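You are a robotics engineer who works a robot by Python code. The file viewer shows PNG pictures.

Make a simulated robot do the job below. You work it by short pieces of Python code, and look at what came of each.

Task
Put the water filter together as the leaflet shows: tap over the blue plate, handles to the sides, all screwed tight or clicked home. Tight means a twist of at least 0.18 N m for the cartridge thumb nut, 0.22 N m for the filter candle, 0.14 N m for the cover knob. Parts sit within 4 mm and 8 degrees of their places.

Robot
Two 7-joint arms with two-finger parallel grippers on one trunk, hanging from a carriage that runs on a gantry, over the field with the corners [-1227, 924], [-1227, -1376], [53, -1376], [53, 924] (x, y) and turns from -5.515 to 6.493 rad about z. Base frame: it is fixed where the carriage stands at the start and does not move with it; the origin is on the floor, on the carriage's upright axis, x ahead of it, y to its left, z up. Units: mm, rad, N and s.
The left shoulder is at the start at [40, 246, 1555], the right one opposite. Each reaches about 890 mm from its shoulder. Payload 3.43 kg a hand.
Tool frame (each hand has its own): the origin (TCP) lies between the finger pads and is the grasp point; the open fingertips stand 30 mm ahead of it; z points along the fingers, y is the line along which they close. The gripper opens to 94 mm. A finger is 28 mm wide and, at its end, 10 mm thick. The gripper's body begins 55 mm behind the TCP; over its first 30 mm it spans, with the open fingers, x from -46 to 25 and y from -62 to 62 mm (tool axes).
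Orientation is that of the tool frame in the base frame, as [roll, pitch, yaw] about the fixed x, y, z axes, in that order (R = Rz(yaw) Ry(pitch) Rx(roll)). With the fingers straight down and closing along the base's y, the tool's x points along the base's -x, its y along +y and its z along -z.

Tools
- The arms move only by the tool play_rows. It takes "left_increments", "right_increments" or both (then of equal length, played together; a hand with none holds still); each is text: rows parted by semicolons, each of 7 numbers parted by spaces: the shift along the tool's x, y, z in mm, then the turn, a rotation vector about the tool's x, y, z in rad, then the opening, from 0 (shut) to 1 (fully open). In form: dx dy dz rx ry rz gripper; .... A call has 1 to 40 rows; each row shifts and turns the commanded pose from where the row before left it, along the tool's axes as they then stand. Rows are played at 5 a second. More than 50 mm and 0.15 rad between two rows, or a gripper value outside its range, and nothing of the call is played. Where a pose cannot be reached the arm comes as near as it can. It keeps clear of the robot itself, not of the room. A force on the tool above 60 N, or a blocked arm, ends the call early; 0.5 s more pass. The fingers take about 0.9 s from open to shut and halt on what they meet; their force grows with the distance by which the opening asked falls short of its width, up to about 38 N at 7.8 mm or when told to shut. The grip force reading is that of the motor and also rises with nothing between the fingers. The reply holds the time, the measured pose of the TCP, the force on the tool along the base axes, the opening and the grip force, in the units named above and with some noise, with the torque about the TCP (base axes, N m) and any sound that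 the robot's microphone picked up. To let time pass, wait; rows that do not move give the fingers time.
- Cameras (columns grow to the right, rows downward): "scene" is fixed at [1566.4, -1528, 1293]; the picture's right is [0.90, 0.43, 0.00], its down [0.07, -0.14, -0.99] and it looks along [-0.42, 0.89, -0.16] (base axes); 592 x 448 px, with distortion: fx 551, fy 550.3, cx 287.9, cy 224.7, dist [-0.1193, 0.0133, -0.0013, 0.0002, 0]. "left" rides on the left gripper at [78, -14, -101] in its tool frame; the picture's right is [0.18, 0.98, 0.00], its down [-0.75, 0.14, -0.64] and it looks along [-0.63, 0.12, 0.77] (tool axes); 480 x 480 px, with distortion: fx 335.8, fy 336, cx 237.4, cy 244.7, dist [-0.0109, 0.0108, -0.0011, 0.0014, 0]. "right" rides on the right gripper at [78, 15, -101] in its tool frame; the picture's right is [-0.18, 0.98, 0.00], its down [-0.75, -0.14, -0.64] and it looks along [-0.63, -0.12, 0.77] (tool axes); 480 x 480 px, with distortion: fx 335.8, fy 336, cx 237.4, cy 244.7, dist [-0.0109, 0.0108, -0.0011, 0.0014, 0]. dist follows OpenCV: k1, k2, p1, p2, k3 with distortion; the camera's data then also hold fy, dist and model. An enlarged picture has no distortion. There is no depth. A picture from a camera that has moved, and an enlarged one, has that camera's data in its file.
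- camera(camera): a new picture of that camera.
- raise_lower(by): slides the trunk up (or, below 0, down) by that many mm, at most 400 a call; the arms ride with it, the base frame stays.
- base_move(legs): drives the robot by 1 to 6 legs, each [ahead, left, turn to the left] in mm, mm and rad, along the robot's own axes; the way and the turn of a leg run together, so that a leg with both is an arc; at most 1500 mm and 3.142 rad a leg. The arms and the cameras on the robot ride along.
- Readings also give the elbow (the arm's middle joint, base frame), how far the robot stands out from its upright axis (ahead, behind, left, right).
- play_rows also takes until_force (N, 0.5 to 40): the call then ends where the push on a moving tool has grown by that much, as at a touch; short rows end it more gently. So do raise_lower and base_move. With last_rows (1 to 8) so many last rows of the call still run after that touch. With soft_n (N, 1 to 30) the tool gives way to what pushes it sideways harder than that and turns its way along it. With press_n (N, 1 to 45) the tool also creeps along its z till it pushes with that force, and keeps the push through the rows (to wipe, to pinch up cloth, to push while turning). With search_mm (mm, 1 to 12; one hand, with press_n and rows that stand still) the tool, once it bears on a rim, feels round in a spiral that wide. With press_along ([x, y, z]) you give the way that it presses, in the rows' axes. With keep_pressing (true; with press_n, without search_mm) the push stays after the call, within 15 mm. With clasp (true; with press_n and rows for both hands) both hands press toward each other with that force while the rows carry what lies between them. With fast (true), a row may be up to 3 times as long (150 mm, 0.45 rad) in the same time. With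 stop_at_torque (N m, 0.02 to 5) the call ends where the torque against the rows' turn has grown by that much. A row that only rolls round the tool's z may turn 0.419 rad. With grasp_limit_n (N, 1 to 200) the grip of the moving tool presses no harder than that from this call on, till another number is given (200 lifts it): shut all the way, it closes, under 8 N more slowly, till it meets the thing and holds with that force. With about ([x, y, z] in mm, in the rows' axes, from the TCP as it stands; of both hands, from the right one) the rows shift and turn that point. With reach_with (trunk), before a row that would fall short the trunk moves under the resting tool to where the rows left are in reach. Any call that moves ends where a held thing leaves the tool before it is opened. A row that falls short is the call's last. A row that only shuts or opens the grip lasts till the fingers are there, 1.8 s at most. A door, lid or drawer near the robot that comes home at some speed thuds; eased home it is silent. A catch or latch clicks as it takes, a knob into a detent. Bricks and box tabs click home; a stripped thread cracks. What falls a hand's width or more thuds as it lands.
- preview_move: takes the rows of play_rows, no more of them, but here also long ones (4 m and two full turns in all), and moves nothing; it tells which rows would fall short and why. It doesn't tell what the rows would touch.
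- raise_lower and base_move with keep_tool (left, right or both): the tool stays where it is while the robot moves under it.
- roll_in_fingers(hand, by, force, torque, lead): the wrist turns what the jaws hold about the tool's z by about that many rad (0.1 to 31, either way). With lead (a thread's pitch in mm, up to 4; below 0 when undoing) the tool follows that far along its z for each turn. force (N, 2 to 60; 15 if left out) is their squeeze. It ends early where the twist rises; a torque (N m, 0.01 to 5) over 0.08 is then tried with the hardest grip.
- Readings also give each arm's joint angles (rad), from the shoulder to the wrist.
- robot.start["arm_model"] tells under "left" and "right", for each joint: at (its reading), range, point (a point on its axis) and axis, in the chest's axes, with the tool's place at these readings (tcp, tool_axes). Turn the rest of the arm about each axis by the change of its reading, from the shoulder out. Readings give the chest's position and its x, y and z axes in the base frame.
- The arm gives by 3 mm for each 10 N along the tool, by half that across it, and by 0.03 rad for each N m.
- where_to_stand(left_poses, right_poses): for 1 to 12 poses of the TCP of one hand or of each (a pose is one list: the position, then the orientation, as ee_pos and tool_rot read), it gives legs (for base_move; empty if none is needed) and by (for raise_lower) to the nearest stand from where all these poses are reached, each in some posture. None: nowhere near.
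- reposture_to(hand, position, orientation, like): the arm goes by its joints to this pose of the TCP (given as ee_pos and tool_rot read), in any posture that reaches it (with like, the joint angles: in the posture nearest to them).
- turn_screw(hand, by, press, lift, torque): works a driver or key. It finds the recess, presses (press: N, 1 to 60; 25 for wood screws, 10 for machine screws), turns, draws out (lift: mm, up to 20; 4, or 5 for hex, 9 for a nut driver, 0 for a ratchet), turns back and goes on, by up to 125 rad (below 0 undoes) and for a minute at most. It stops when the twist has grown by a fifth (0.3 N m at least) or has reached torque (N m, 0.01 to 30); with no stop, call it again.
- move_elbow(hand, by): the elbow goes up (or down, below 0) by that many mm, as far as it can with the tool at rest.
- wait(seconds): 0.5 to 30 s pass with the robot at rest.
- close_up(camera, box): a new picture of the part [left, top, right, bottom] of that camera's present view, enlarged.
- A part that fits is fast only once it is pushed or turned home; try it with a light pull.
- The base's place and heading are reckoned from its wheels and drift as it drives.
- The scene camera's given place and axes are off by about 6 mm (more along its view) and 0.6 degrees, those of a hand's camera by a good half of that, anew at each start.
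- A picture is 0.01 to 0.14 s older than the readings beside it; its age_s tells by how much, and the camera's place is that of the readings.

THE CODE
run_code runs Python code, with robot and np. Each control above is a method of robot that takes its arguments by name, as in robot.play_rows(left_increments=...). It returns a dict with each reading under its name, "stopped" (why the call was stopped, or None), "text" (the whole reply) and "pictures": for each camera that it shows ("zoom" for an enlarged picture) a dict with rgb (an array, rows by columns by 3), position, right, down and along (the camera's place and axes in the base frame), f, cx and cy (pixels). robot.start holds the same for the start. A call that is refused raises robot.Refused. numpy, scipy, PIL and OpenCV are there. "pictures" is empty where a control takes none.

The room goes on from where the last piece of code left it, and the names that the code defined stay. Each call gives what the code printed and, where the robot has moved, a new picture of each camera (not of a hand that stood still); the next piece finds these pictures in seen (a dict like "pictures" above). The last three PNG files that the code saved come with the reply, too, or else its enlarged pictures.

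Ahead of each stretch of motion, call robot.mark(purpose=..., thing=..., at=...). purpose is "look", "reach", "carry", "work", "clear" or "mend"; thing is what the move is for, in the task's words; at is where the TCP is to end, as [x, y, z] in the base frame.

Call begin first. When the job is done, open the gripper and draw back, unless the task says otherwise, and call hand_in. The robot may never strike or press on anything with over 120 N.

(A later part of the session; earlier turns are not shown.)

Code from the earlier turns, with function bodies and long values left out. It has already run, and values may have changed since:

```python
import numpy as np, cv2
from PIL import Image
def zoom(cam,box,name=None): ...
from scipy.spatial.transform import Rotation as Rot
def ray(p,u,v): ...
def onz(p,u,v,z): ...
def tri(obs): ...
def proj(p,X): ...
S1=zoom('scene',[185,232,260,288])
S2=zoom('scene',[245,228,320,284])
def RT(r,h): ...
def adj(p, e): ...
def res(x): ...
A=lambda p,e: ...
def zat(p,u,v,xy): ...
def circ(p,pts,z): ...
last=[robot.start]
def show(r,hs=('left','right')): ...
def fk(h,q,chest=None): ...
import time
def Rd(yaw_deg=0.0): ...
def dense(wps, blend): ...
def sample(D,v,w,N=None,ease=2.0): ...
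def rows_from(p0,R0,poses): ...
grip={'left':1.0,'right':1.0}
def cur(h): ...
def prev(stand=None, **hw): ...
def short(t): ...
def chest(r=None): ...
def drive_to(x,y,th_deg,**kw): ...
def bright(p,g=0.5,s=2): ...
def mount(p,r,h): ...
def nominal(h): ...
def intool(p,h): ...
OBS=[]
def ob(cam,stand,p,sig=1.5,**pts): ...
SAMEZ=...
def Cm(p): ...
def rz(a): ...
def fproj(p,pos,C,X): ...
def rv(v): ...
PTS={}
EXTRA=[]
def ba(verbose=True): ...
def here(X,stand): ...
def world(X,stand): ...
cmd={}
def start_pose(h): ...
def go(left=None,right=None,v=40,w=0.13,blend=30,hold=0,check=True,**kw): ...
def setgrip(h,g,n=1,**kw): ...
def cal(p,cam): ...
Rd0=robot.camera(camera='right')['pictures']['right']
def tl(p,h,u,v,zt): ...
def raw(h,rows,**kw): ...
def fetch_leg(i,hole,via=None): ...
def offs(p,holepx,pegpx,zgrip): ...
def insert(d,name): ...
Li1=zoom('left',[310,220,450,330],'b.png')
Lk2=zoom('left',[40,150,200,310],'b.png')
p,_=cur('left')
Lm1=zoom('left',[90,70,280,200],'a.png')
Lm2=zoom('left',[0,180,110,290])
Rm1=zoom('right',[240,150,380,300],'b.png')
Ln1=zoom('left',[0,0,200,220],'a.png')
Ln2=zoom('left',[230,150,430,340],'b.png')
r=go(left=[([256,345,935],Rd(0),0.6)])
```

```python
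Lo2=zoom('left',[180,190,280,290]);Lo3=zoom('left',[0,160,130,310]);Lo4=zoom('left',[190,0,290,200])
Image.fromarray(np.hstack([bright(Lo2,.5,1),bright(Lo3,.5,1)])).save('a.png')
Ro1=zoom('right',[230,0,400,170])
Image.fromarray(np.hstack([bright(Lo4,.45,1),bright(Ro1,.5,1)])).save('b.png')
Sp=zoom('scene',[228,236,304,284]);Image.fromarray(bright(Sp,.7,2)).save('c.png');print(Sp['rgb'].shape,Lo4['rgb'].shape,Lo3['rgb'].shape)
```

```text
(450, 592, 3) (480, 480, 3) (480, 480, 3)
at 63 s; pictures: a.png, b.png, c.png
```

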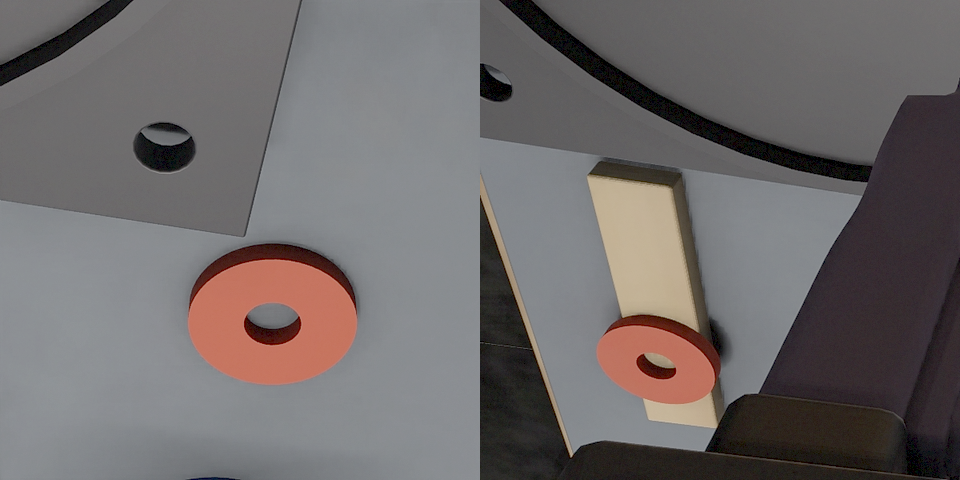

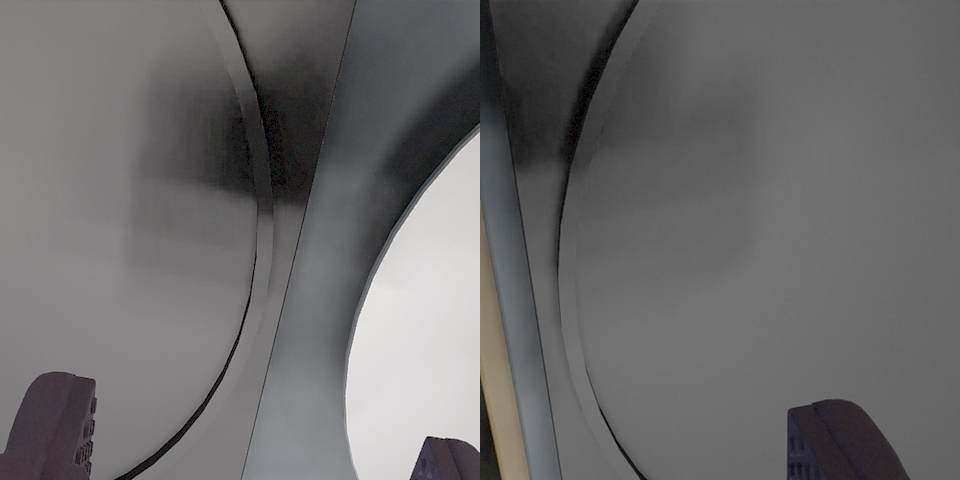

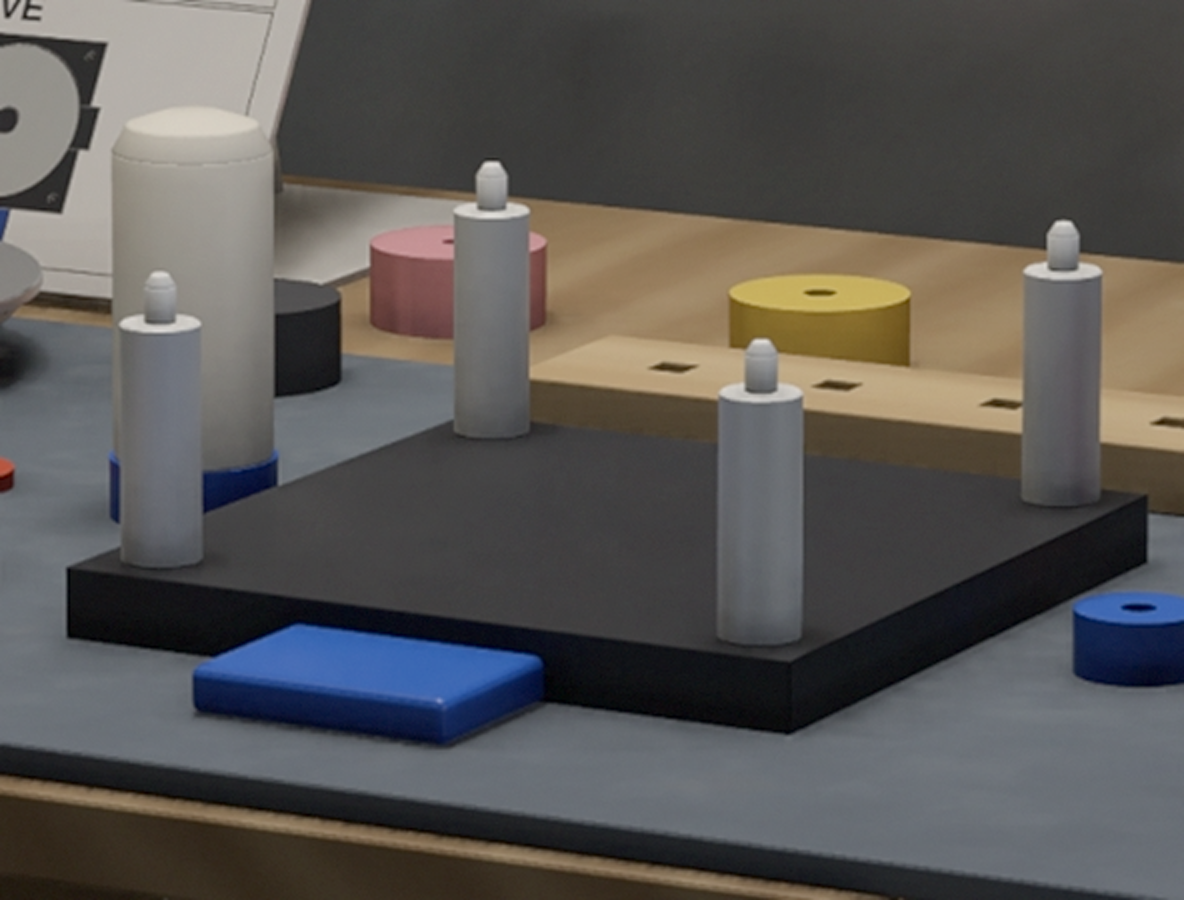

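```python
ob('s',0,Sp,pFL=(80,136.5),pBL=(245.5,81),pFR=(380.5,170.5),pBR=(531.5,111),c2FL=(34,284.5),c2FR=(396,330),c2BR=(574,247.5),nut=(569,303.5),yel=(410,146))
ob('l',2,Lm1,pBR=(384,242),nut=(85.5,282))
ob('l',2,Lm2,2,tap=(92,269));ob('s',0,S2,tap=(544,317))
ob('l',1,Lk2,2,nut=(143,198));ob('l',1,Li1,2,red=(354,302))
ob('r',2,Rm1,w1=(231,409),tphF=(157,181.5),tpcF=(103,238))
ob('l',2,Ln1,w1=(41,79),rod=(234,143),rodb=(323,76),c2FL=(215,308),stick=(108,192))
ob('l',2,Ln2,pBL=(204,254),c2BL=(229,98))
ob('l',2,Lo2,2,tph=(164.5,147),tpc=(245,236),w2=(273,324))
ob('l',2,Lo3,2,w1=(177,366))
ob('s',0,S1,tphF=(9,261))
ob('r',1,Rd0,0.8,tphN=(323,1))
OBS[:]=[o for o in OBS if o[4]!='tphN']
for n in('nut',): PTS.pop(n,None)
SAMEZ[:]=[('leg1','leg2','leg3','leg4'),('sh1','sh2','sh3','sh4'),('hBL','hBR','hFL','hFR','cFL','cBL','cBR','cFR','c2FL','c2FR','c2BR','c2BL'),('tph','tpc','tphF','tpcF'),('pFL','pBL','pFR','pBR')]
def square(P):
    a,b,c,d=[P(n)[:2] for n in('pFL','pFR','pBR','pBL')];J=np.array([[0,-1],[1,0]])
    return np.r_[(J@(b-a)-(d-a))/0.4,(J@(b-a)-(c-b))/0.4,(np.linalg.norm(b-a)-166)/0.5]
EXTRA[:]=[square]
t0=time.time();nm=ba();print(time.time()-t0)
for n in nm: print(n,PTS[n],here(PTS[n],2))
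def circ2(P):
    P=np.array(P)[:,:2];A_=np.c_[2*P,np.ones(len(P))];w=np.linalg.lstsq(A_,(P**2).sum(1),rcond=None)[0]
    r=np.sqrt(w[2]+w[0]**2+w[1]**2);return w[:2],r,np.abs(np.linalg.norm(P-w[:2],axis=1)-r).max()
zt=PTS['tph'][2]
print('plate edge L',[onz(cal(Lo4,'l'),u,v,zt) for u,v in((356,0),(241,479))],'R',[onz(cal(Ro1,'r'),u,v,zt) for u,v in((32,170),(82,479))])
for dz in (8,10,12):
    print(dz,'ring L',[onz(cal(Lo4,'l'),u,v,zt+dz) for u,v in((250,150),(268,150),(257,220),(273,220))],'R',[onz(cal(Ro1,'r'),u,v,zt+dz) for u,v in((85,200),(101,200))])
print('ring foot/top',[onz(cal(Lo3,'l'),u,v,zt) for u,v in((200,125),(380,166))],[onz(cal(Lo3,'l'),u,v,zt+10) for u,v in((200,141),(380,181),(380,194))])
```

```text
cost 2452.0543431725932 387 
 [[-1.2745  1.347  -2.7411  0.0044  0.0047 -0.0063]
 [-2.7243 -2.7558  2.633  -0.0012 -0.0015 -0.0012]
 [ 1.8723  0.2726 -1.006   0.0004  0.0059  0.0015]] [14.0002 47.871  29.7863] {1: array([0.5129, 0.5582, 0.0017]), 2: array([-0.0242,  0.0853,  0.0017])}
big: [('s', 0, 'pFL', [24.8, 35.9]), ('s', 0, 'pBL', [29.1, 85.1]), ('s', 0, 'pFR', [-124.0, 52.4]), ('s', 0, 'pBR', [0.4, 88.0]), ('s', 0, 'c2FR', [0.3, 2.6]), ('s', 0, 'c2BR', [0.4, 3.3]), ('l', 2, 'pBR', [7.0, -55.2]), ('l', 2, 'pBL', [-0.2, -52.0])] fing [ 0.5 -0.5  0.  -0.5 -0.1  0.2 -1.1  1.2 -0.3 -0.3  0.2  0.5  0.5  0.8
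  0.2 -1.2]
21.766090631484985
c2BL [507.6 432.3 806.5] [507.8 432.4 806.5]
c2BR [715.4 413.5 806.6] [715.6 413.2 806.6]
c2FL [504.2 234.3 806.4] [504.1 234.3 806.4]
c2FR [709.7 220.  806.6] [709.5 219.7 806.6]
cBL [505.1 431.6 806.4] [505.3 431.7 806.4]
cBR [704.3 430.2 806.4] [704.5 429.9 806.4]
cFL [503.9 232.2 806.5] [503.8 232.3 806.5]
cFR [706.  228.  806.5] [705.9 227.7 806.5]
hBL [521.9 414.6 806.5] [522.1 414.7 806.5]
hBR [688.  413.4 806.4] [688.1 413.1 806.4]
hFL [520.8 248.9 806.5] [520.7 249.  806.5]
hFR [688.3 245.  806.5] [688.2 244.8 806.5]
leg1 [530.2 511.5 878.5] [530.5 511.5 878.5]
leg2 [579.9 511.2 878.5] [580.3 511.2 878.5]
leg3 [630.  511.  878.4] [630.3 510.8 878.4]
leg4 [679.6 510.9 878.4] [680.  510.7 878.4]
nut [751.5 323.1 803. ] [751.5 322.7 803. ]
pBL [541.4 434.1 808.1] [541.6 434.1 808.1]
pBR [690.  417.2 808.2] [690.2 417.  808.2]
pFL [437.9 432.4 808.2] [438.1 432.6 808.2]
pFR [543.3 327.1 808.1] [543.3 327.1 808.1]
pink [388.  653.  803.3] [388.6 653.3 803.3]
red [755.4 377.  802.9] [755.5 376.6 802.9]
rod [423.6 272.5 886.6] [423.6 272.7 886.6]
rodb [423.7 272.4 800.8] [423.6 272.6 800.8]
sh1 [529.9 511.5 866.2] [530.2 511.5 866.2]
sh2 [579.9 511.3 866.2] [580.2 511.2 866.2]
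sh3 [630.  511.  866.2] [630.3 510.8 866.2]
sh4 [679.6 510.9 866.1] [680.  510.7 866.1]
stick [473.7 197.6 795.7] [473.5 197.7 795.7]
tap [838.6 239.1 838.7] [838.4 238.6 838.7]
tpc [353.9 352.6 811.6] [354.  353.  811.6]
tpcF [352.2 152.9 811.6] [351.9 153.2 811.6]
tph [337.3 335.8 811.6] [337.3 336.2 811.6]
tphF [335.8 169.8 811.7] [335.6 170.2 811.7]
w1 [440.3 186.3 801.1] [440.1 186.5 801.1]
w2 [390.1 364.6 793.1] [390.2 364.9 793.1]
yel [515.  634.6 803.2] [515.6 634.7 803.2]
plate edge L [array([185.8, 354.2, 811.6]), array([313.4, 353.3, 811.6])] R [array([215.4, 153.5, 811.6]), array([295.8, 153.8, 811.6])]
8 ring L [array([218. , 336.6, 819.6]), array([217.2, 340.8, 819.6]), array([233. , 341.5, 819.6]), array([232.3, 345.4, 819.6])] R [array([222.1, 164.5, 819.6]), array([222.8, 168.1, 819.6])]
10 ring L [array([217.6, 336.5, 821.6]), array([216.8, 340.6, 821.6]), array([232.5, 341.3, 821.6]), array([231.8, 345.2, 821.6])] R [array([221.7, 164.5, 821.6]), array([222.3, 168.1, 821.6])]
12 ring L [array([217.2, 336.4, 823.6]), array([216.4, 340.5, 823.6]), array([232. , 341.2, 823.6]), array([231.2, 345. , 823.6])] R [array([221.2, 164.4, 823.6]), array([221.9, 168. , 823.6])]
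ring foot/top [array([340. , 212.6, 811.6]), array([344.1, 254.9, 811.6])] [array([337.1, 217. , 821.6]), array([340.9, 257.8, 821.6]), array([344.9, 257.7, 821.6])]
at 63 s; pictures: none, as the robot has not moved
```

```python
for a,b in (('pFL','hFL'),('pFR','hFR'),('pBL','hBL'),('pBR','hBR')): PTS[a]=np.r_[PTS[b][:2],878.5]
PTS['c2BR']=np.array([706,429,806.5]);PTS['c2FR']=np.array([705,229,806.5])
def square2(P):
    a,b,c,d=[P(n)[:2] for n in('c2FL','c2FR','c2BR','c2BL')];J=np.array([[0,-1],[1,0]])
    m=(a+b+c+d)/4-sum(P(n)[:2] for n in('pFL','pFR','pBR','pBL'))/4
    return np.r_[(J@(b-a)-(d-a))/0.4,(J@(b-a)-(c-b))/0.4,m/0.5,(P('pFL')[2]-P('leg1')[2])/0.5]
EXTRA[:]=[square,square2]
t0=time.time();nm=ba();print(time.time()-t0)
for n in nm:
    if n[0] in 'pcntrw': print(n,PTS[n],here(PTS[n],2))
```

```text
cost 34.48732907037783 394 
 [[-2.2426  0.5497 -0.0943  0.0044  0.005  -0.0081]
 [-2.3873 -2.8186  2.7146 -0.0021 -0.0037 -0.0008]
 [ 2.145   0.2703 -0.9087  0.0002  0.0044  0.002 ]] [13.9837 47.8237 29.7096] {1: array([0.8167, 0.4731, 0.0027]), 2: array([0.8392, 0.1534, 0.0017])}
big: [] fing [ 0.4 -0.4  0.1 -0.6 -0.  -0.  -0.9  1.  -0.4 -0.1  0.2  0.6  0.3  0.7
  0.1 -1.3]
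11.799460172653198
c2BL [508.8 432.8 806.6] [508.1 432.8 806.6]
c2BR [707.8 429.2 806.6] [707.2 428.8 806.6]
c2FL [505.1 233.8 806.5] [504.1 233.8 806.5]
c2FR [704.1 230.1 806.6] [703.1 229.8 806.6]
cBL [505.3 431.2 806.5] [504.7 431.2 806.5]
cBR [704.5 429.7 806.6] [703.8 429.4 806.6]
cFL [504.3 231.9 806.6] [503.3 231.9 806.6]
cFR [705.  230.  806.6] [704.  229.7 806.6]
nut [751.9 323.2 804.3] [751.1 322.8 804.3]
pBL [524.9 416.  878.6] [524.2 416.  878.6]
pBR [690.8 412.8 878.6] [690.1 412.4 878.6]
pFL [521.8 250.1 878.6] [520.8 250.1 878.6]
pFR [687.7 246.9 878.5] [686.7 246.6 878.5]
pink [388.4 652.2 804. ] [388.1 652.4 804. ]
red [755.3 376.4 803.6] [754.6 376.  803.6]
rod [424.2 272.3 886.7] [423.2 272.4 886.7]
rodb [424.2 272.2 801.1] [423.3 272.3 801.1]
tap [838.3 239.9 840.7] [837.3 239.4 840.7]
tpc [354.3 352.4 812.1] [353.5 352.7 812.1]
tpcF [352.6 152.7 812.2] [351.5 153.  812.2]
tph [337.7 335.6 812.2] [336.8 335.9 812.2]
tphF [336.3 169.7 812.2] [335.2 170.  812.2]
w1 [440.7 186.  801.5] [439.6 186.1 801.5]
w2 [390.5 364.3 793.6] [389.7 364.4 793.6]
at 63 s; pictures: none, as the robot has not moved
```

```python
TP=np.array([253.0,253.7]);a_tp=-0.55
def two(c,a,z,g):
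    u=np.array([-np.sin(np.radians(a)),np.cos(np.radians(a))])*92
    return ([c[0]+u[0],c[1]+u[1],z],Rd(a),g),([c[0]-u[0],c[1]-u[1],z],Rd(a),g)
def est(h):
    # mean of the reading and of the pose given with a camera picture
    p=robot.camera(camera=h)['pictures'][h];t,C=nominal(h);R2=Cm(p)@C.T;p2=p['position']-R2@t
    p1,R1=cur(h);return (p1+p2)/2,Rot.from_matrix([R1,R2]).mean().as_matrix()
def rerr(R,Rt): return np.round(Rot.from_matrix(R@Rt.T).as_rotvec(),4).tolist()
for h in('left','right'):
    cmd[h]=est(h);print(cmd[h][0],rerr(cmd[h][1],Rd(0)))
W1=two(TP,a_tp,875,0.25);W2=two(TP,a_tp,846,0.25)
robot.mark(purpose='reach',thing='top plate',at=list(W2[0][0]))
r=go(left=[W1[0],W2[0]],right=[W1[1],W2[1]],v=22,blend=15)
for h,w_ in zip(('left','right'),W2):
    e=est(h);print(h,e[0]-w_[0],rerr(e[1],w_[1]))
Image.fromarray(np.hstack([bright(zoom('left',[160,110,320,270]),.45,1),bright(zoom('right',[160,110,320,270]),.45,1)])).save('a.png')
Image.fromarray(bright(zoom('scene',[160,236,215,276]),.55,1)).save('b.png')
```

```text
[253.8 342.4 936.5] [0.0018, -0.0014, 0.0045]
[245.9 142.  956.7] [0.0002, 0.0, -0.0007]
rows 8
t 66.2 stopped: None
left pos [254.0, 346.7, 845.3] rot [-3.138, 0.0, 3.131] F [-0.1, 0.1, 0.6] T [-0.02, -0.02, -0.02] open 23.4 grip 0.1
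   q [-0.312, 0.29, -0.775, 1.813, 0.099, -1.389, 0.709] elbow [11.7, 597.8, 1130.7]
right pos [252.2, 161.8, 845.5] rot [-3.138, -0.001, 3.135] F [-0.8, 0.6, 0.6] T [0.0, 0.02, -0.01] open 23.5 grip 0.1
   q [-0.394, 0.326, -0.614, 1.873, -0.093, -1.37, 0.782] elbow [-10.4, -63.1, 1140.7]
  | left joints allow a turn about the tool's z of: [6.283, -2.443]
  | right joints allow a turn about the tool's z of: [2.618, -6.109]
left [-0.1  1.5 -1.3] [-0.003, -0.0004, -0.0002]
right [0.1 0.5 0.1] [-0.0036, 0.0021, 0.003]
at 66 s; pictures: scene, right, left, a.png, b.png
```

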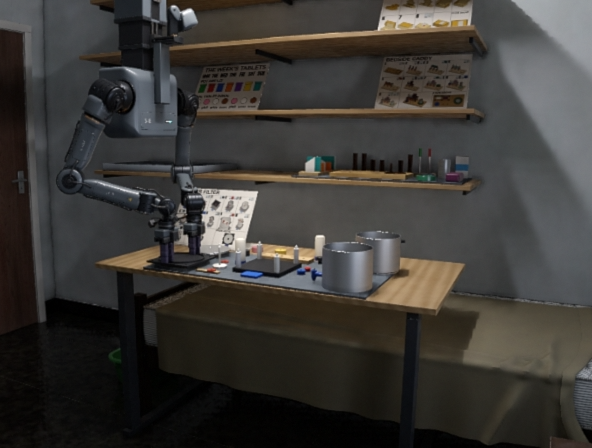

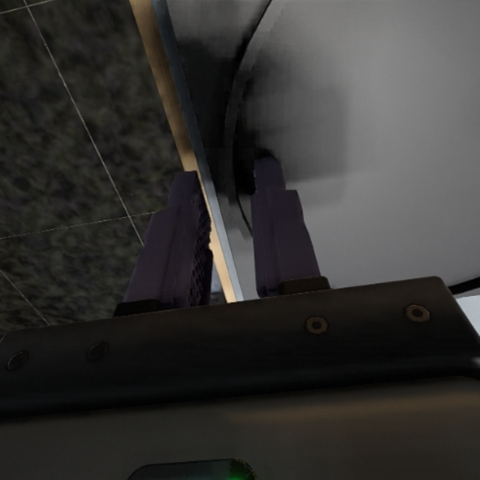

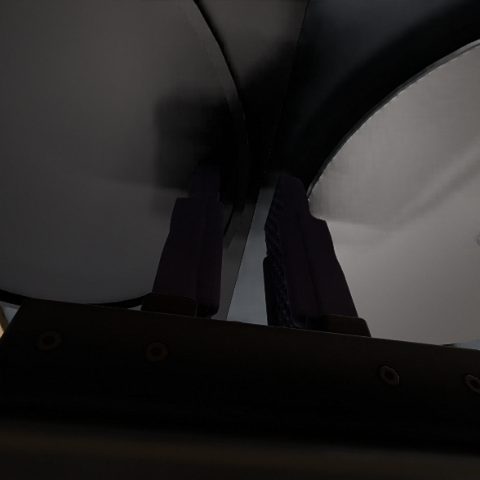

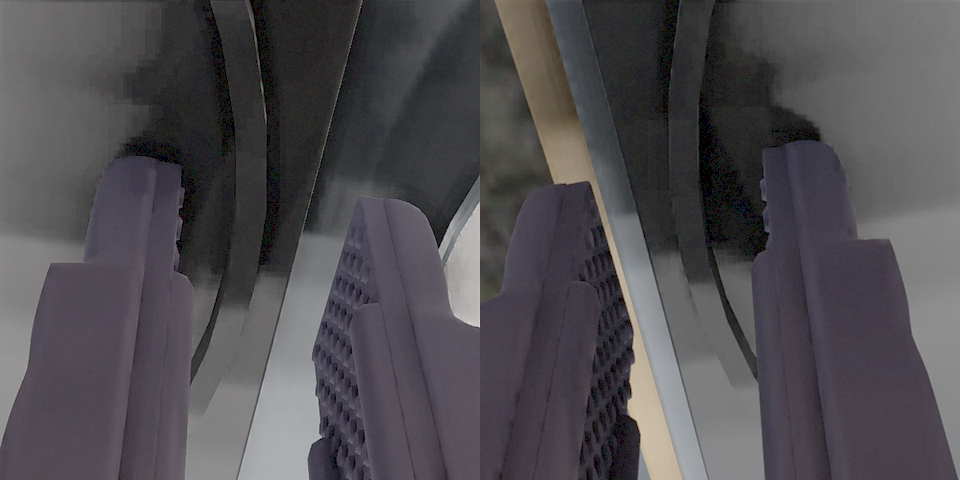

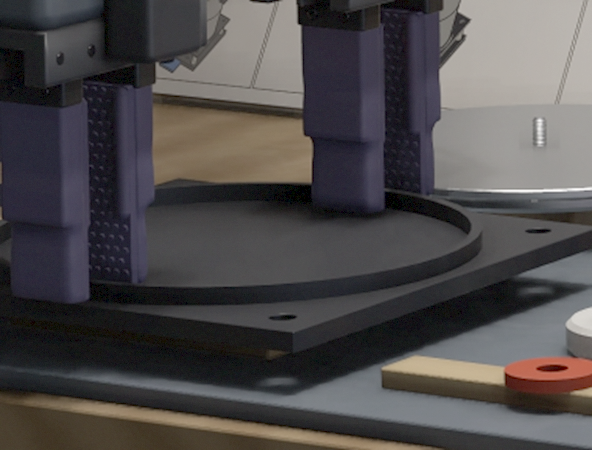

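```python
La=zoom('left',[160,110,320,270]);Ra=zoom('right',[160,110,320,270])
print([tl(La,'left',u,v,25.5) for u,v in((235,200),(265,200),(230,262),(260,262))],[tl(Ra,'right',u,v,25.5) for u,v in((192,180),(222,180),(198,250),(229,250))])
```

```text
[array([12.2, -4.8, 25.5]), array([13. , -0.8, 25.5]), array([ 2.4, -3.7, 25.5]), array([ 3.2,  0.5, 25.5])] [array([14. , -0.4, 25.5]), array([13.3,  3.7, 25.5]), array([ 2.8, -1.8, 25.5]), array([ 2. ,  2.6, 25.5])]
at 66 s; pictures: 212_zoom.png, 213_zoom.png
```

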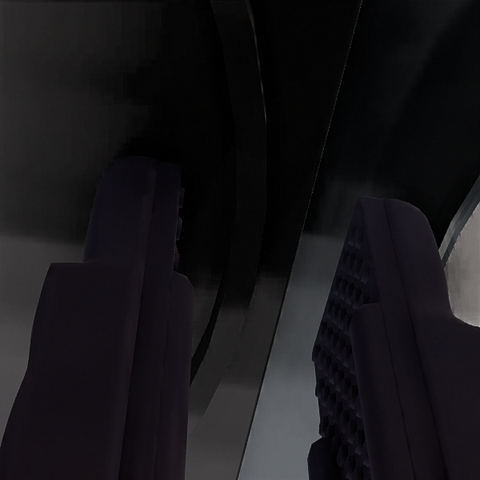

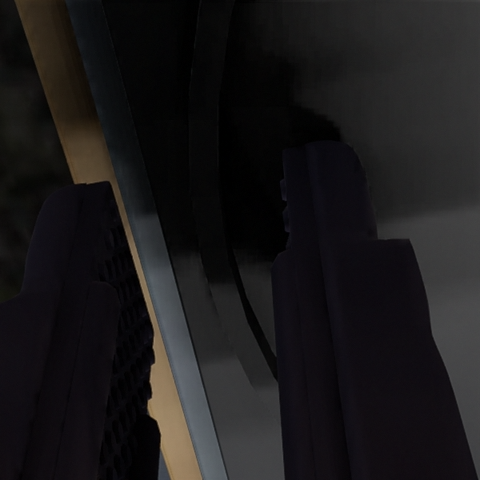

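```python
pl=cmd['left'][0]+[0,-2,-2.6];pr=cmd['right'][0]+[0,0.9,-3.4]
r=go(left=[(pl,Rd(a_tp),0.25)],right=[(pr,Rd(a_tp),0.25)],v=2,hold=2)
```

```text
rows 6
t 67.5 stopped: None
left pos [253.2, 348.5, 843.1] rot [-3.138, 0.0, 3.131] F [-0.5, 0.2, 0.2] T [-0.01, -0.02, -0.03] open 23.4 grip 0.0
   q [-0.311, 0.288, -0.773, 1.808, 0.099, -1.386, 0.707] elbow [12.2, 597.4, 1130.3]
right pos [253.6, 163.6, 843.1] rot [-3.138, -0.001, 3.135] F [-0.3, 0.3, 3.2] T [0.06, -0.03, 0.01] open 23.5 grip 0.1
   q [-0.389, 0.325, -0.621, 1.861, -0.089, -1.361, 0.784] elbow [-10.3, -58.8, 1137.9]
  | left joints allow a turn about the tool's z of: [6.283, -2.443]
  | right joints allow a turn about the tool's z of: [2.618, -6.109]
at 68 s; pictures: scene, right
```

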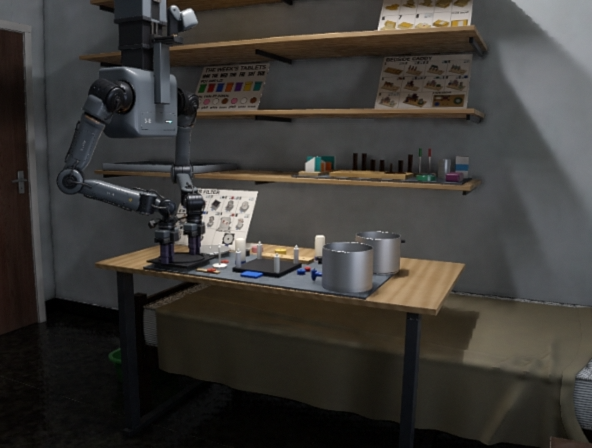

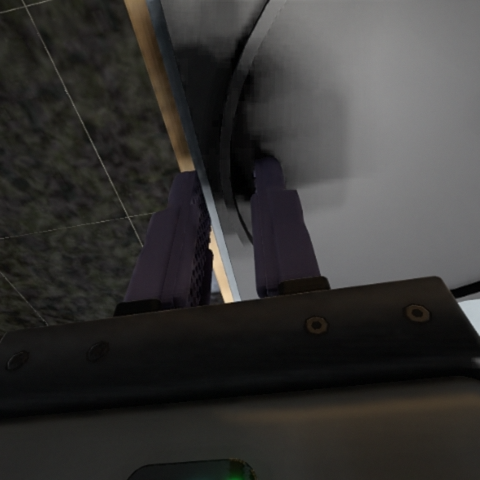

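```python
La=zoom('left',[160,110,320,270]);Ra=zoom('right',[160,110,320,270])
Image.fromarray(np.hstack([bright(La,.45,1),bright(Ra,.45,1)])).save('a.png')
Image.fromarray(bright(zoom('scene',[160,236,215,276]),.55,1)).save('b.png')
for h in('left','right'): print(est(h)[0],cmd[h][0],fk(h,last[0][h+'_joint angles'],chest())[0])
```

```text
[253.3 348.  842.5] [253.9 343.7 843.4] [252.6 348.  843. ]
[253.  163.7 842.9] [252.1 162.6 842.6] [252.5 163.6 843.2]
at 68 s; pictures: a.png, b.png
```

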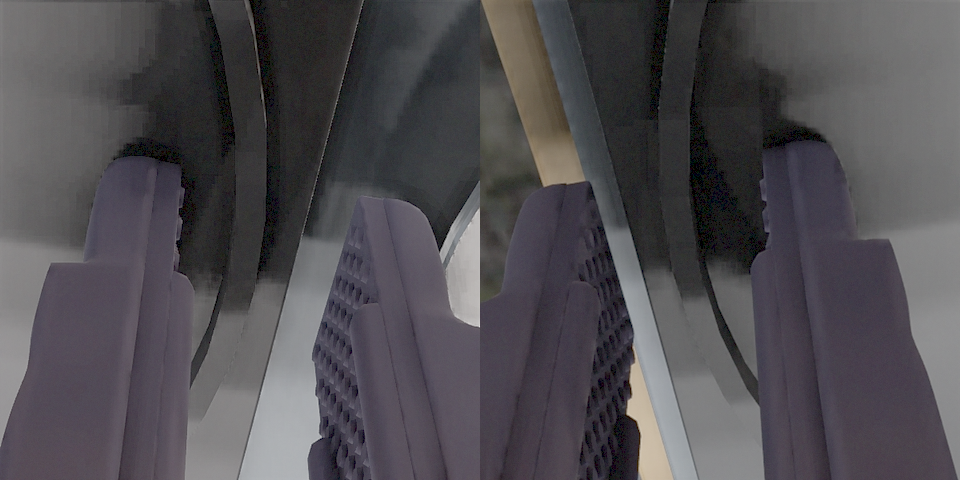

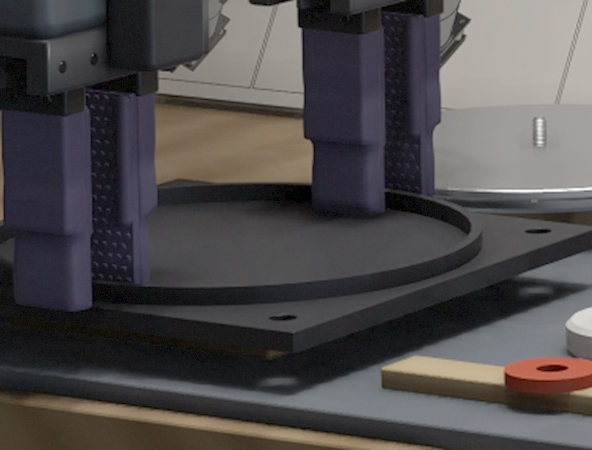

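```python
robot.mark(purpose='reach',thing='top plate',at=[253.5,345.8,843])
r=robot.play_rows(left_increments='0 -1.6 0 0 0 0 0.2;0 0 0 0 0 0 0',right_increments='0 0 -0.5 0 0 0 0.2;0 0 0 0 0 0 0');show(r);grip.update(left=0,right=0)
EG={h:est(h) for h in('left','right')}
for h in EG: print(EG[h][0],rerr(EG[h][1],Rd(a_tp)))
```

```text
t 68.4 stopped: None
left pos [252.9, 345.4, 844.0] rot [3.141, -0.003, 3.132] F [-0.1, 0.6, 0.2] T [-0.02, 0.0, 0.05] open 2.2 grip 38.4
   q [-0.302, 0.288, -0.789, 1.805, 0.108, -1.393, 0.716] elbow [12.5, 596.4, 1128.4]
right pos [253.7, 163.4, 843.2] rot [-3.138, -0.001, 3.135] F [-0.8, -1.6, 0.3] T [-0.04, 0.0, 0.01] open 2.3 grip 38.1
   q [-0.391, 0.325, -0.62, 1.862, -0.089, -1.361, 0.784] elbow [-10.3, -58.8, 1137.9]
  | left joints allow a turn about the tool's z of: [6.283, -2.443]
  | right joints allow a turn about the tool's z of: [2.618, -6.109]
[253.6 345.1 843.6] [0.0016, 0.0026, 0.0004]
[253.1 163.5 843. ] [-0.0033, 0.0007, 0.0027]
at 68 s; pictures: scene, right, left
```

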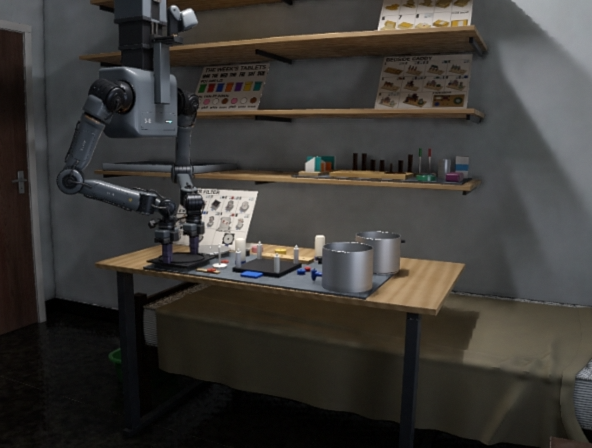

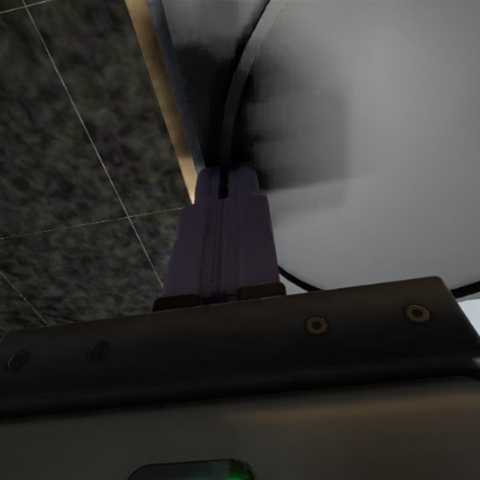

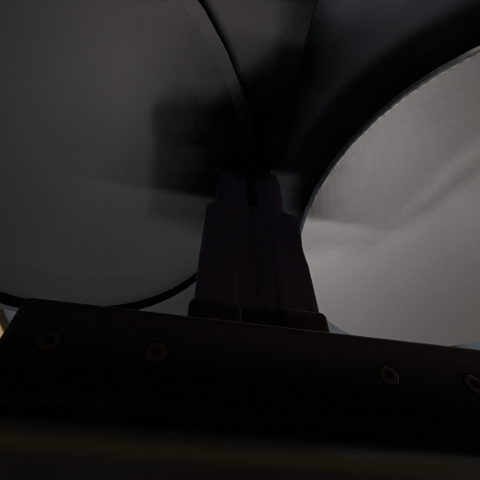

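```python
for h in EG: cmd[h]=(EG[h][0],Rot.from_matrix([EG[h][1],Rd(a_tp)]).mean().as_matrix())
robot.mark(purpose='carry',thing='top plate',at=[607.4,423.3,915])
r=go(left=[(cmd['left'][0]+[0,0,25],cmd['left'][1],0)],right=[(cmd['right'][0]+[0,0,25],cmd['right'][1],0)],v=10,hold=2)
Image.fromarray(bright(zoom('scene',[140,226,225,286]),.55,1)).save('b.png')
```

```text
rows 7
t 70.0 stopped: None
left pos [254.9, 344.3, 866.5] rot [3.14, -0.004, 3.132] F [0.2, 1.9, -1.9] T [0.05, -0.05, 0.0] open 2.2 grip 38.3
   q [-0.302, 0.307, -0.801, 1.881, 0.119, -1.457, 0.721] elbow [12.6, 604.1, 1131.7]
right pos [253.2, 162.0, 867.1] rot [-3.138, -0.001, 3.133] F [0.4, -1.6, -1.6] T [0.02, 0.08, -0.02] open 2.1 grip 38.0
   q [-0.414, 0.325, -0.599, 1.941, -0.096, -1.422, 0.773] elbow [-18.0, -62.1, 1140.7]
  | left joints allow a turn about the tool's z of: [6.283, -3.142]
  | right joints allow a turn about the tool's z of: [3.142, -6.109]
at 70 s; pictures: scene, right, left, b.png
```

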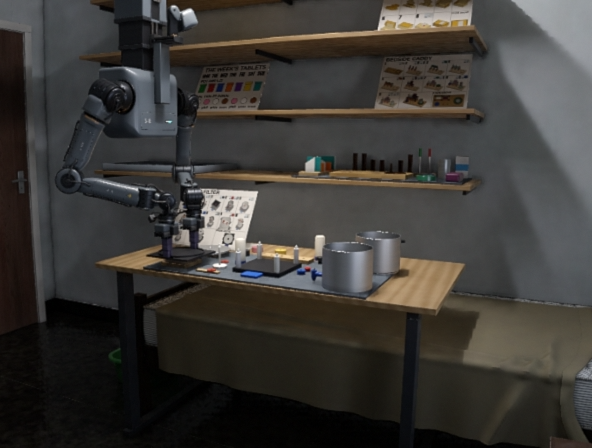

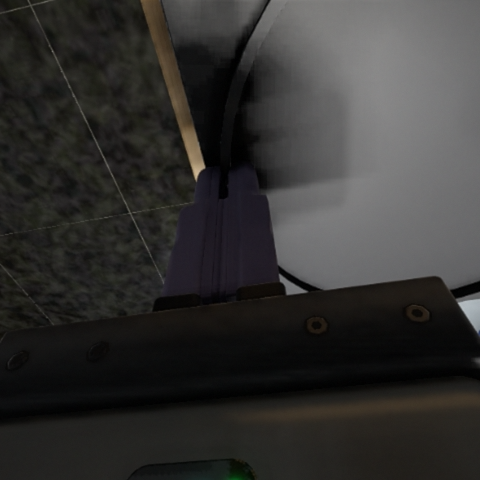

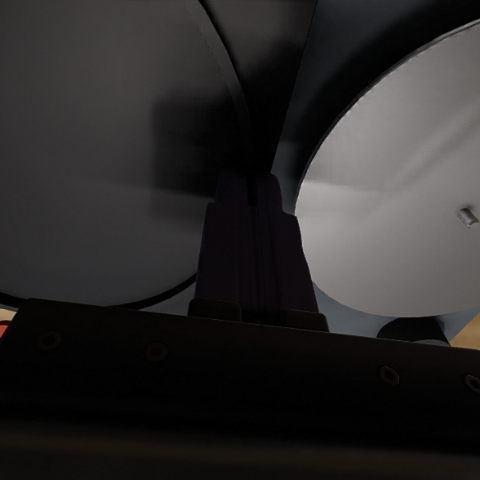

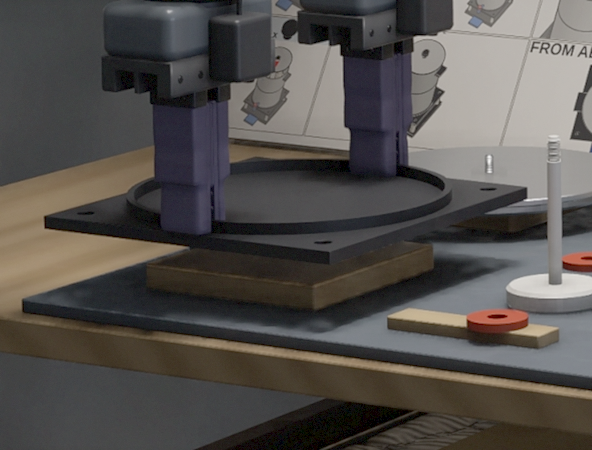

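```python
PC=np.mean([here(PTS[n],2) for n in('pFL','pFR','pBR','pBL')],0);print(PC)
G0={h:(cmd[h][0]-[0,0,25]-[TP[0],TP[1],843.3],cmd[h][1]) for h in cmd}
def platew(h,c,z,da):
    Z=rz(np.radians(da));return (np.array([c[0],c[1],z])+Z@G0[h][0],Z@G0[h][1],0)
way=[(TP,949,0),(PC,949,-0.67),(PC,924,-0.67)]
r=go(left=[platew('left',*w_) for w_ in way],right=[platew('right',*w_) for w_ in way],v=28,blend=[25,15],hold=2)
for h in('left','right'):
    e=est(h);print(h,e[0]-cmd[h][0],rerr(e[1],cmd[h][1]))
Sq=zoom('scene',[228,226,304,280]);Image.fromarray(bright(Sq,.55,2)).save('c.png')
```

```text
[605.4 331.3 878.6]
rows 21
t 74.3 stopped: None
left pos [607.3, 423.0, 922.1] rot [-3.14, -0.002, 3.124] F [0.2, -0.6, -1.6] T [-0.02, -0.05, -0.05] open 2.2 grip 37.9
   q [0.414, -0.08, -0.175, 1.117, 0.021, -1.539, 0.155] elbow [255.1, 487.1, 1156.8]
right pos [604.4, 240.5, 923.3] rot [3.14, -0.001, 3.121] F [0.4, 1.2, -1.3] T [-0.03, 0.09, 0.09] open 2.1 grip 37.3
   q [0.503, -0.185, -0.332, 0.949, -0.079, -1.482, 0.473] elbow [276.1, 103.7, 1174.6]
  | left joints allow a turn about the tool's z of: [5.76, -2.443]
  | right joints allow a turn about the tool's z of: [1.047, -5.76]
left [ 0.4  0.  -2.4] [-0.0016, 0.0004, 0.0029]
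right [-0.1 -1.  -0.5] [0.0031, 0.0004, 0.0007]
at 74 s; pictures: scene, right, left, c.png
```

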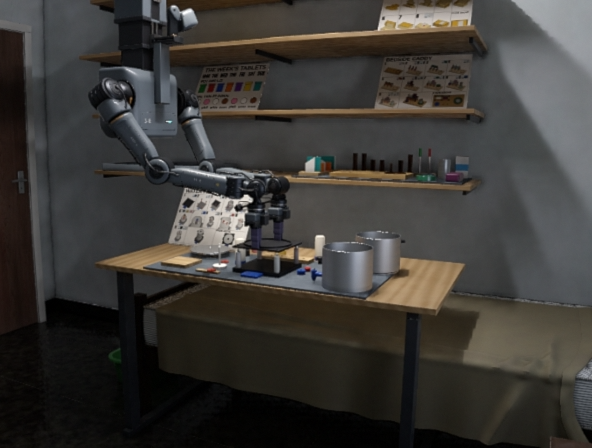

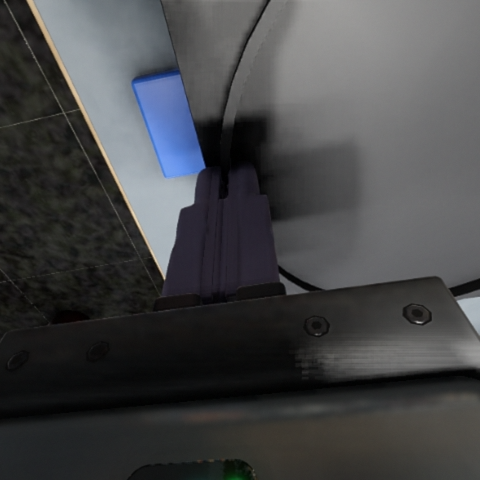

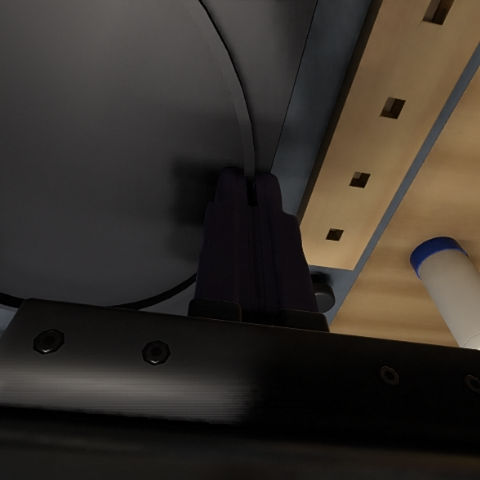

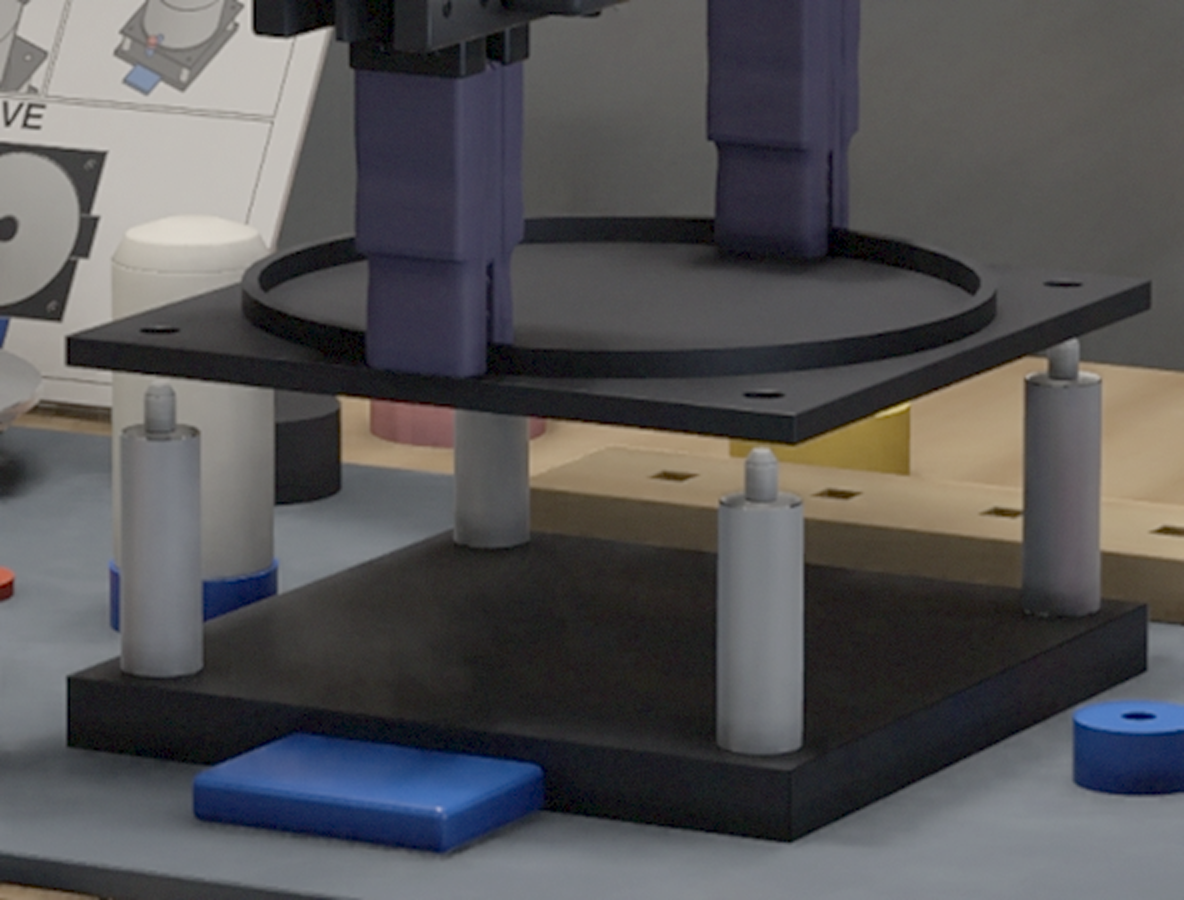

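```python
robot.mark(purpose='work',thing='top plate',at=[607.4,423.3,905])
r=go(left=[(cmd['left'][0]+[0,0,-19.5],cmd['left'][1],0)],right=[(cmd['right'][0]+[0,0,-21],cmd['right'][1],0)],v=4,hold=2,until_force=14)
Sq=zoom('scene',[228,226,304,280]);Image.fromarray(bright(Sq,.55,2)).save('c.png')
```

```text
rows 10
t 76.5 stopped: None
left pos [607.1, 423.3, 905.7] rot [3.142, -0.005, 3.121] F [-3.5, -0.4, 5.8] T [-0.01, -0.11, -0.22] open 2.2 grip 38.0
   q [0.424, -0.08, -0.173, 1.056, 0.019, -1.491, 0.152] elbow [257.4, 492.2, 1157.1]
right pos [605.2, 240.8, 906.0] rot [3.139, 0.0, 3.119] F [-0.8, -1.3, 5.0] T [0.0, 0.18, -0.03] open 2.1 grip 38.0
   q [0.517, -0.19, -0.333, 0.878, -0.072, -1.424, 0.473] elbow [280.4, 104.4, 1178.2]
  | left joints allow a turn about the tool's z of: [5.76, -2.269]
  | right joints allow a turn about the tool's z of: [0.873, -5.76]
at 77 s; pictures: scene, right, left, c.png
```

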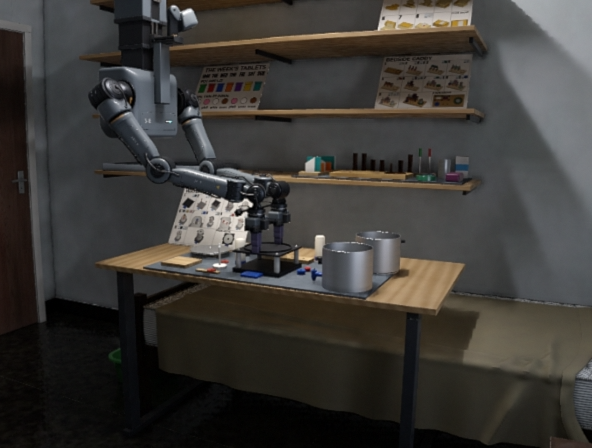

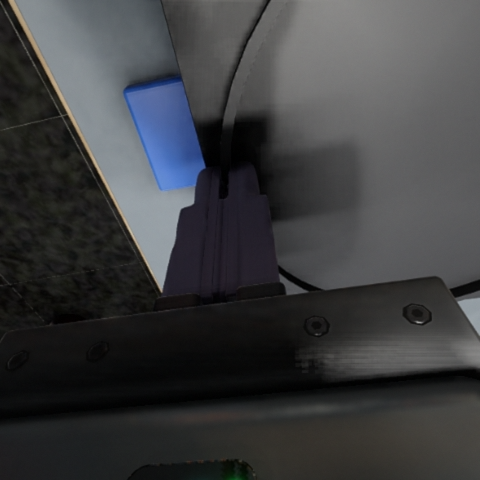

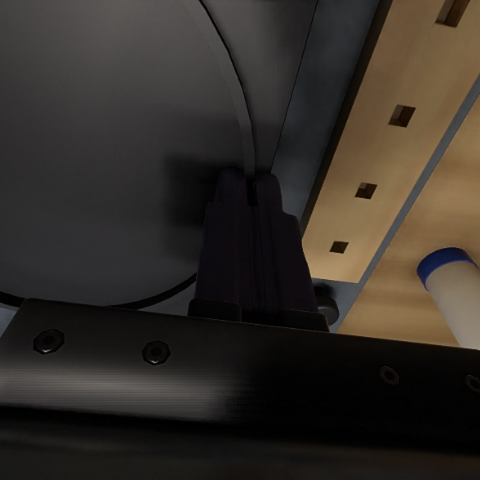

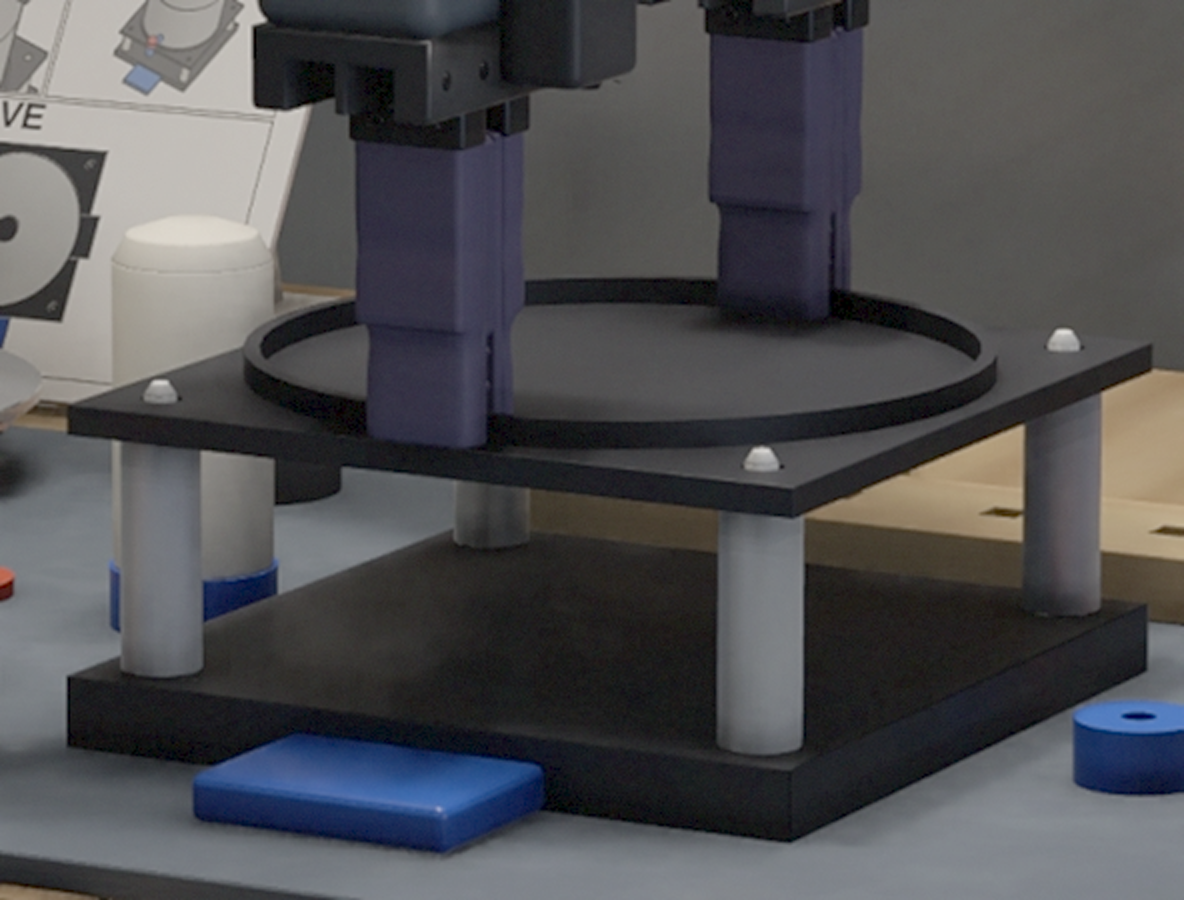

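```python
rows=';'.join(['0 0 1.3 0 0 0 0']*4+['0 0 0 0 0 0 0']*3)
r=robot.play_rows(left_increments=rows,right_increments=rows);show(r)
```

```text
t 78.0 stopped: None
left pos [608.7, 423.8, 904.7] rot [3.142, -0.005, 3.121] F [-3.7, -0.5, 16.1] T [0.02, 0.62, -0.14] open 2.2 grip 38.3
   q [0.426, -0.082, -0.173, 1.052, 0.019, -1.489, 0.152] elbow [259.8, 487.2, 1157.2]
right pos [605.4, 241.1, 904.4] rot [3.141, 0.0, 3.119] F [-8.9, -2.3, 21.4] T [-0.1, -0.21, -0.02] open 2.1 grip 38.3
   q [0.52, -0.19, -0.333, 0.871, -0.07, -1.422, 0.473] elbow [280.6, 104.8, 1178.5]
  | left joints allow a turn about the tool's z of: [5.585, -2.094]
  | right joints allow a turn about the tool's z of: [0.873, -5.76]
at 78 s; pictures: scene
```

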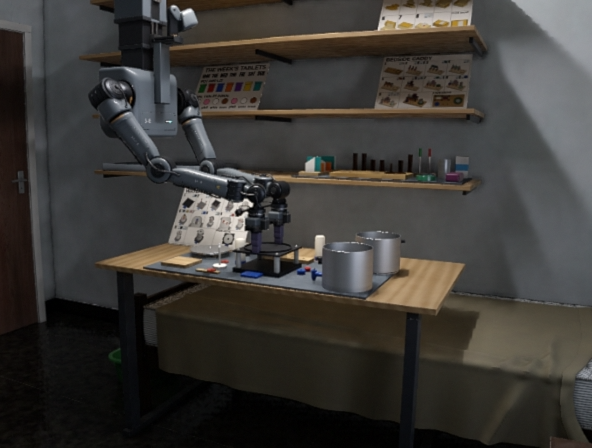

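```python
robot.mark(purpose='clear',thing='top plate',at=[607,423,960])
rows='0 0 -3 0 0 0 0;0 0 -3.6 0 0 0 0;0 0 0 0 0 0 0.22'
r=robot.play_rows(left_increments=rows,right_increments=rows);show(r);grip.update(left=0.22,right=0.22)
for h in('left','right'): cmd[h]=est(h)
pl,pr=cmd['left'][0],cmd['right'][0]
r=go(left=[(pl+[0,0,30],None,0.3),([610,405,975],Rd(-45),0.5)],right=[(pr+[0,0,48],None,0.3),([500,130,965],Rd(0),0.6),([360,10,975],Rd(0),1.0)],blend=[15,40])
Sq=zoom('scene',[228,226,304,280]);Image.fromarray(bright(Sq,.55,2)).save('c.png')
```

```text
t 79.4 stopped: None
left pos [608.2, 424.2, 905.7] rot [3.142, -0.005, 3.121] F [-1.7, 1.2, 2.3] T [-0.05, 0.02, 0.02] open 21.0 grip 0.0
   q [0.424, -0.08, -0.169, 1.056, 0.017, -1.491, 0.15] elbow [258.4, 490.8, 1158.7]
right pos [603.2, 240.0, 904.8] rot [3.139, 0.001, 3.119] F [-0.2, 0.0, 2.2] T [0.05, -0.03, -0.01] open 21.4 grip 0.8
   q [0.515, -0.188, -0.333, 0.881, -0.072, -1.426, 0.473] elbow [276.1, 104.7, 1179.2]
  | left joints allow a turn about the tool's z of: [5.76, -2.269]
  | right joints allow a turn about the tool's z of: [0.873, -5.76]
Traceback (most recent call last):
  File "code50", line 7, in <module>
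    r=go(left=[(pl+[0,0,30],None,0.3),([610,405,975],Rd(-45),0.5)],right=[(pr+[0,0,48],None,0.3),([500,130,965],Rd(0),0.6),([360,10,975],Rd(0),1.0)],blend=[15,40])
  File "code21", line 22, in go
    if 'every row' not in t: raise RuntimeError(t)
                             ^^^^^^^^^^^^^^^^^^^^^
RuntimeError: right hand would fall short: row 11, 12 (row 11: the arm would meet the robot's body; short by 28.0 mm and 0.0 rad; another posture of the arm reaches the last pose; with reach_with the robot looks for a place from which the rows are in reach)
at 79 s; pictures: scene, right, left
```

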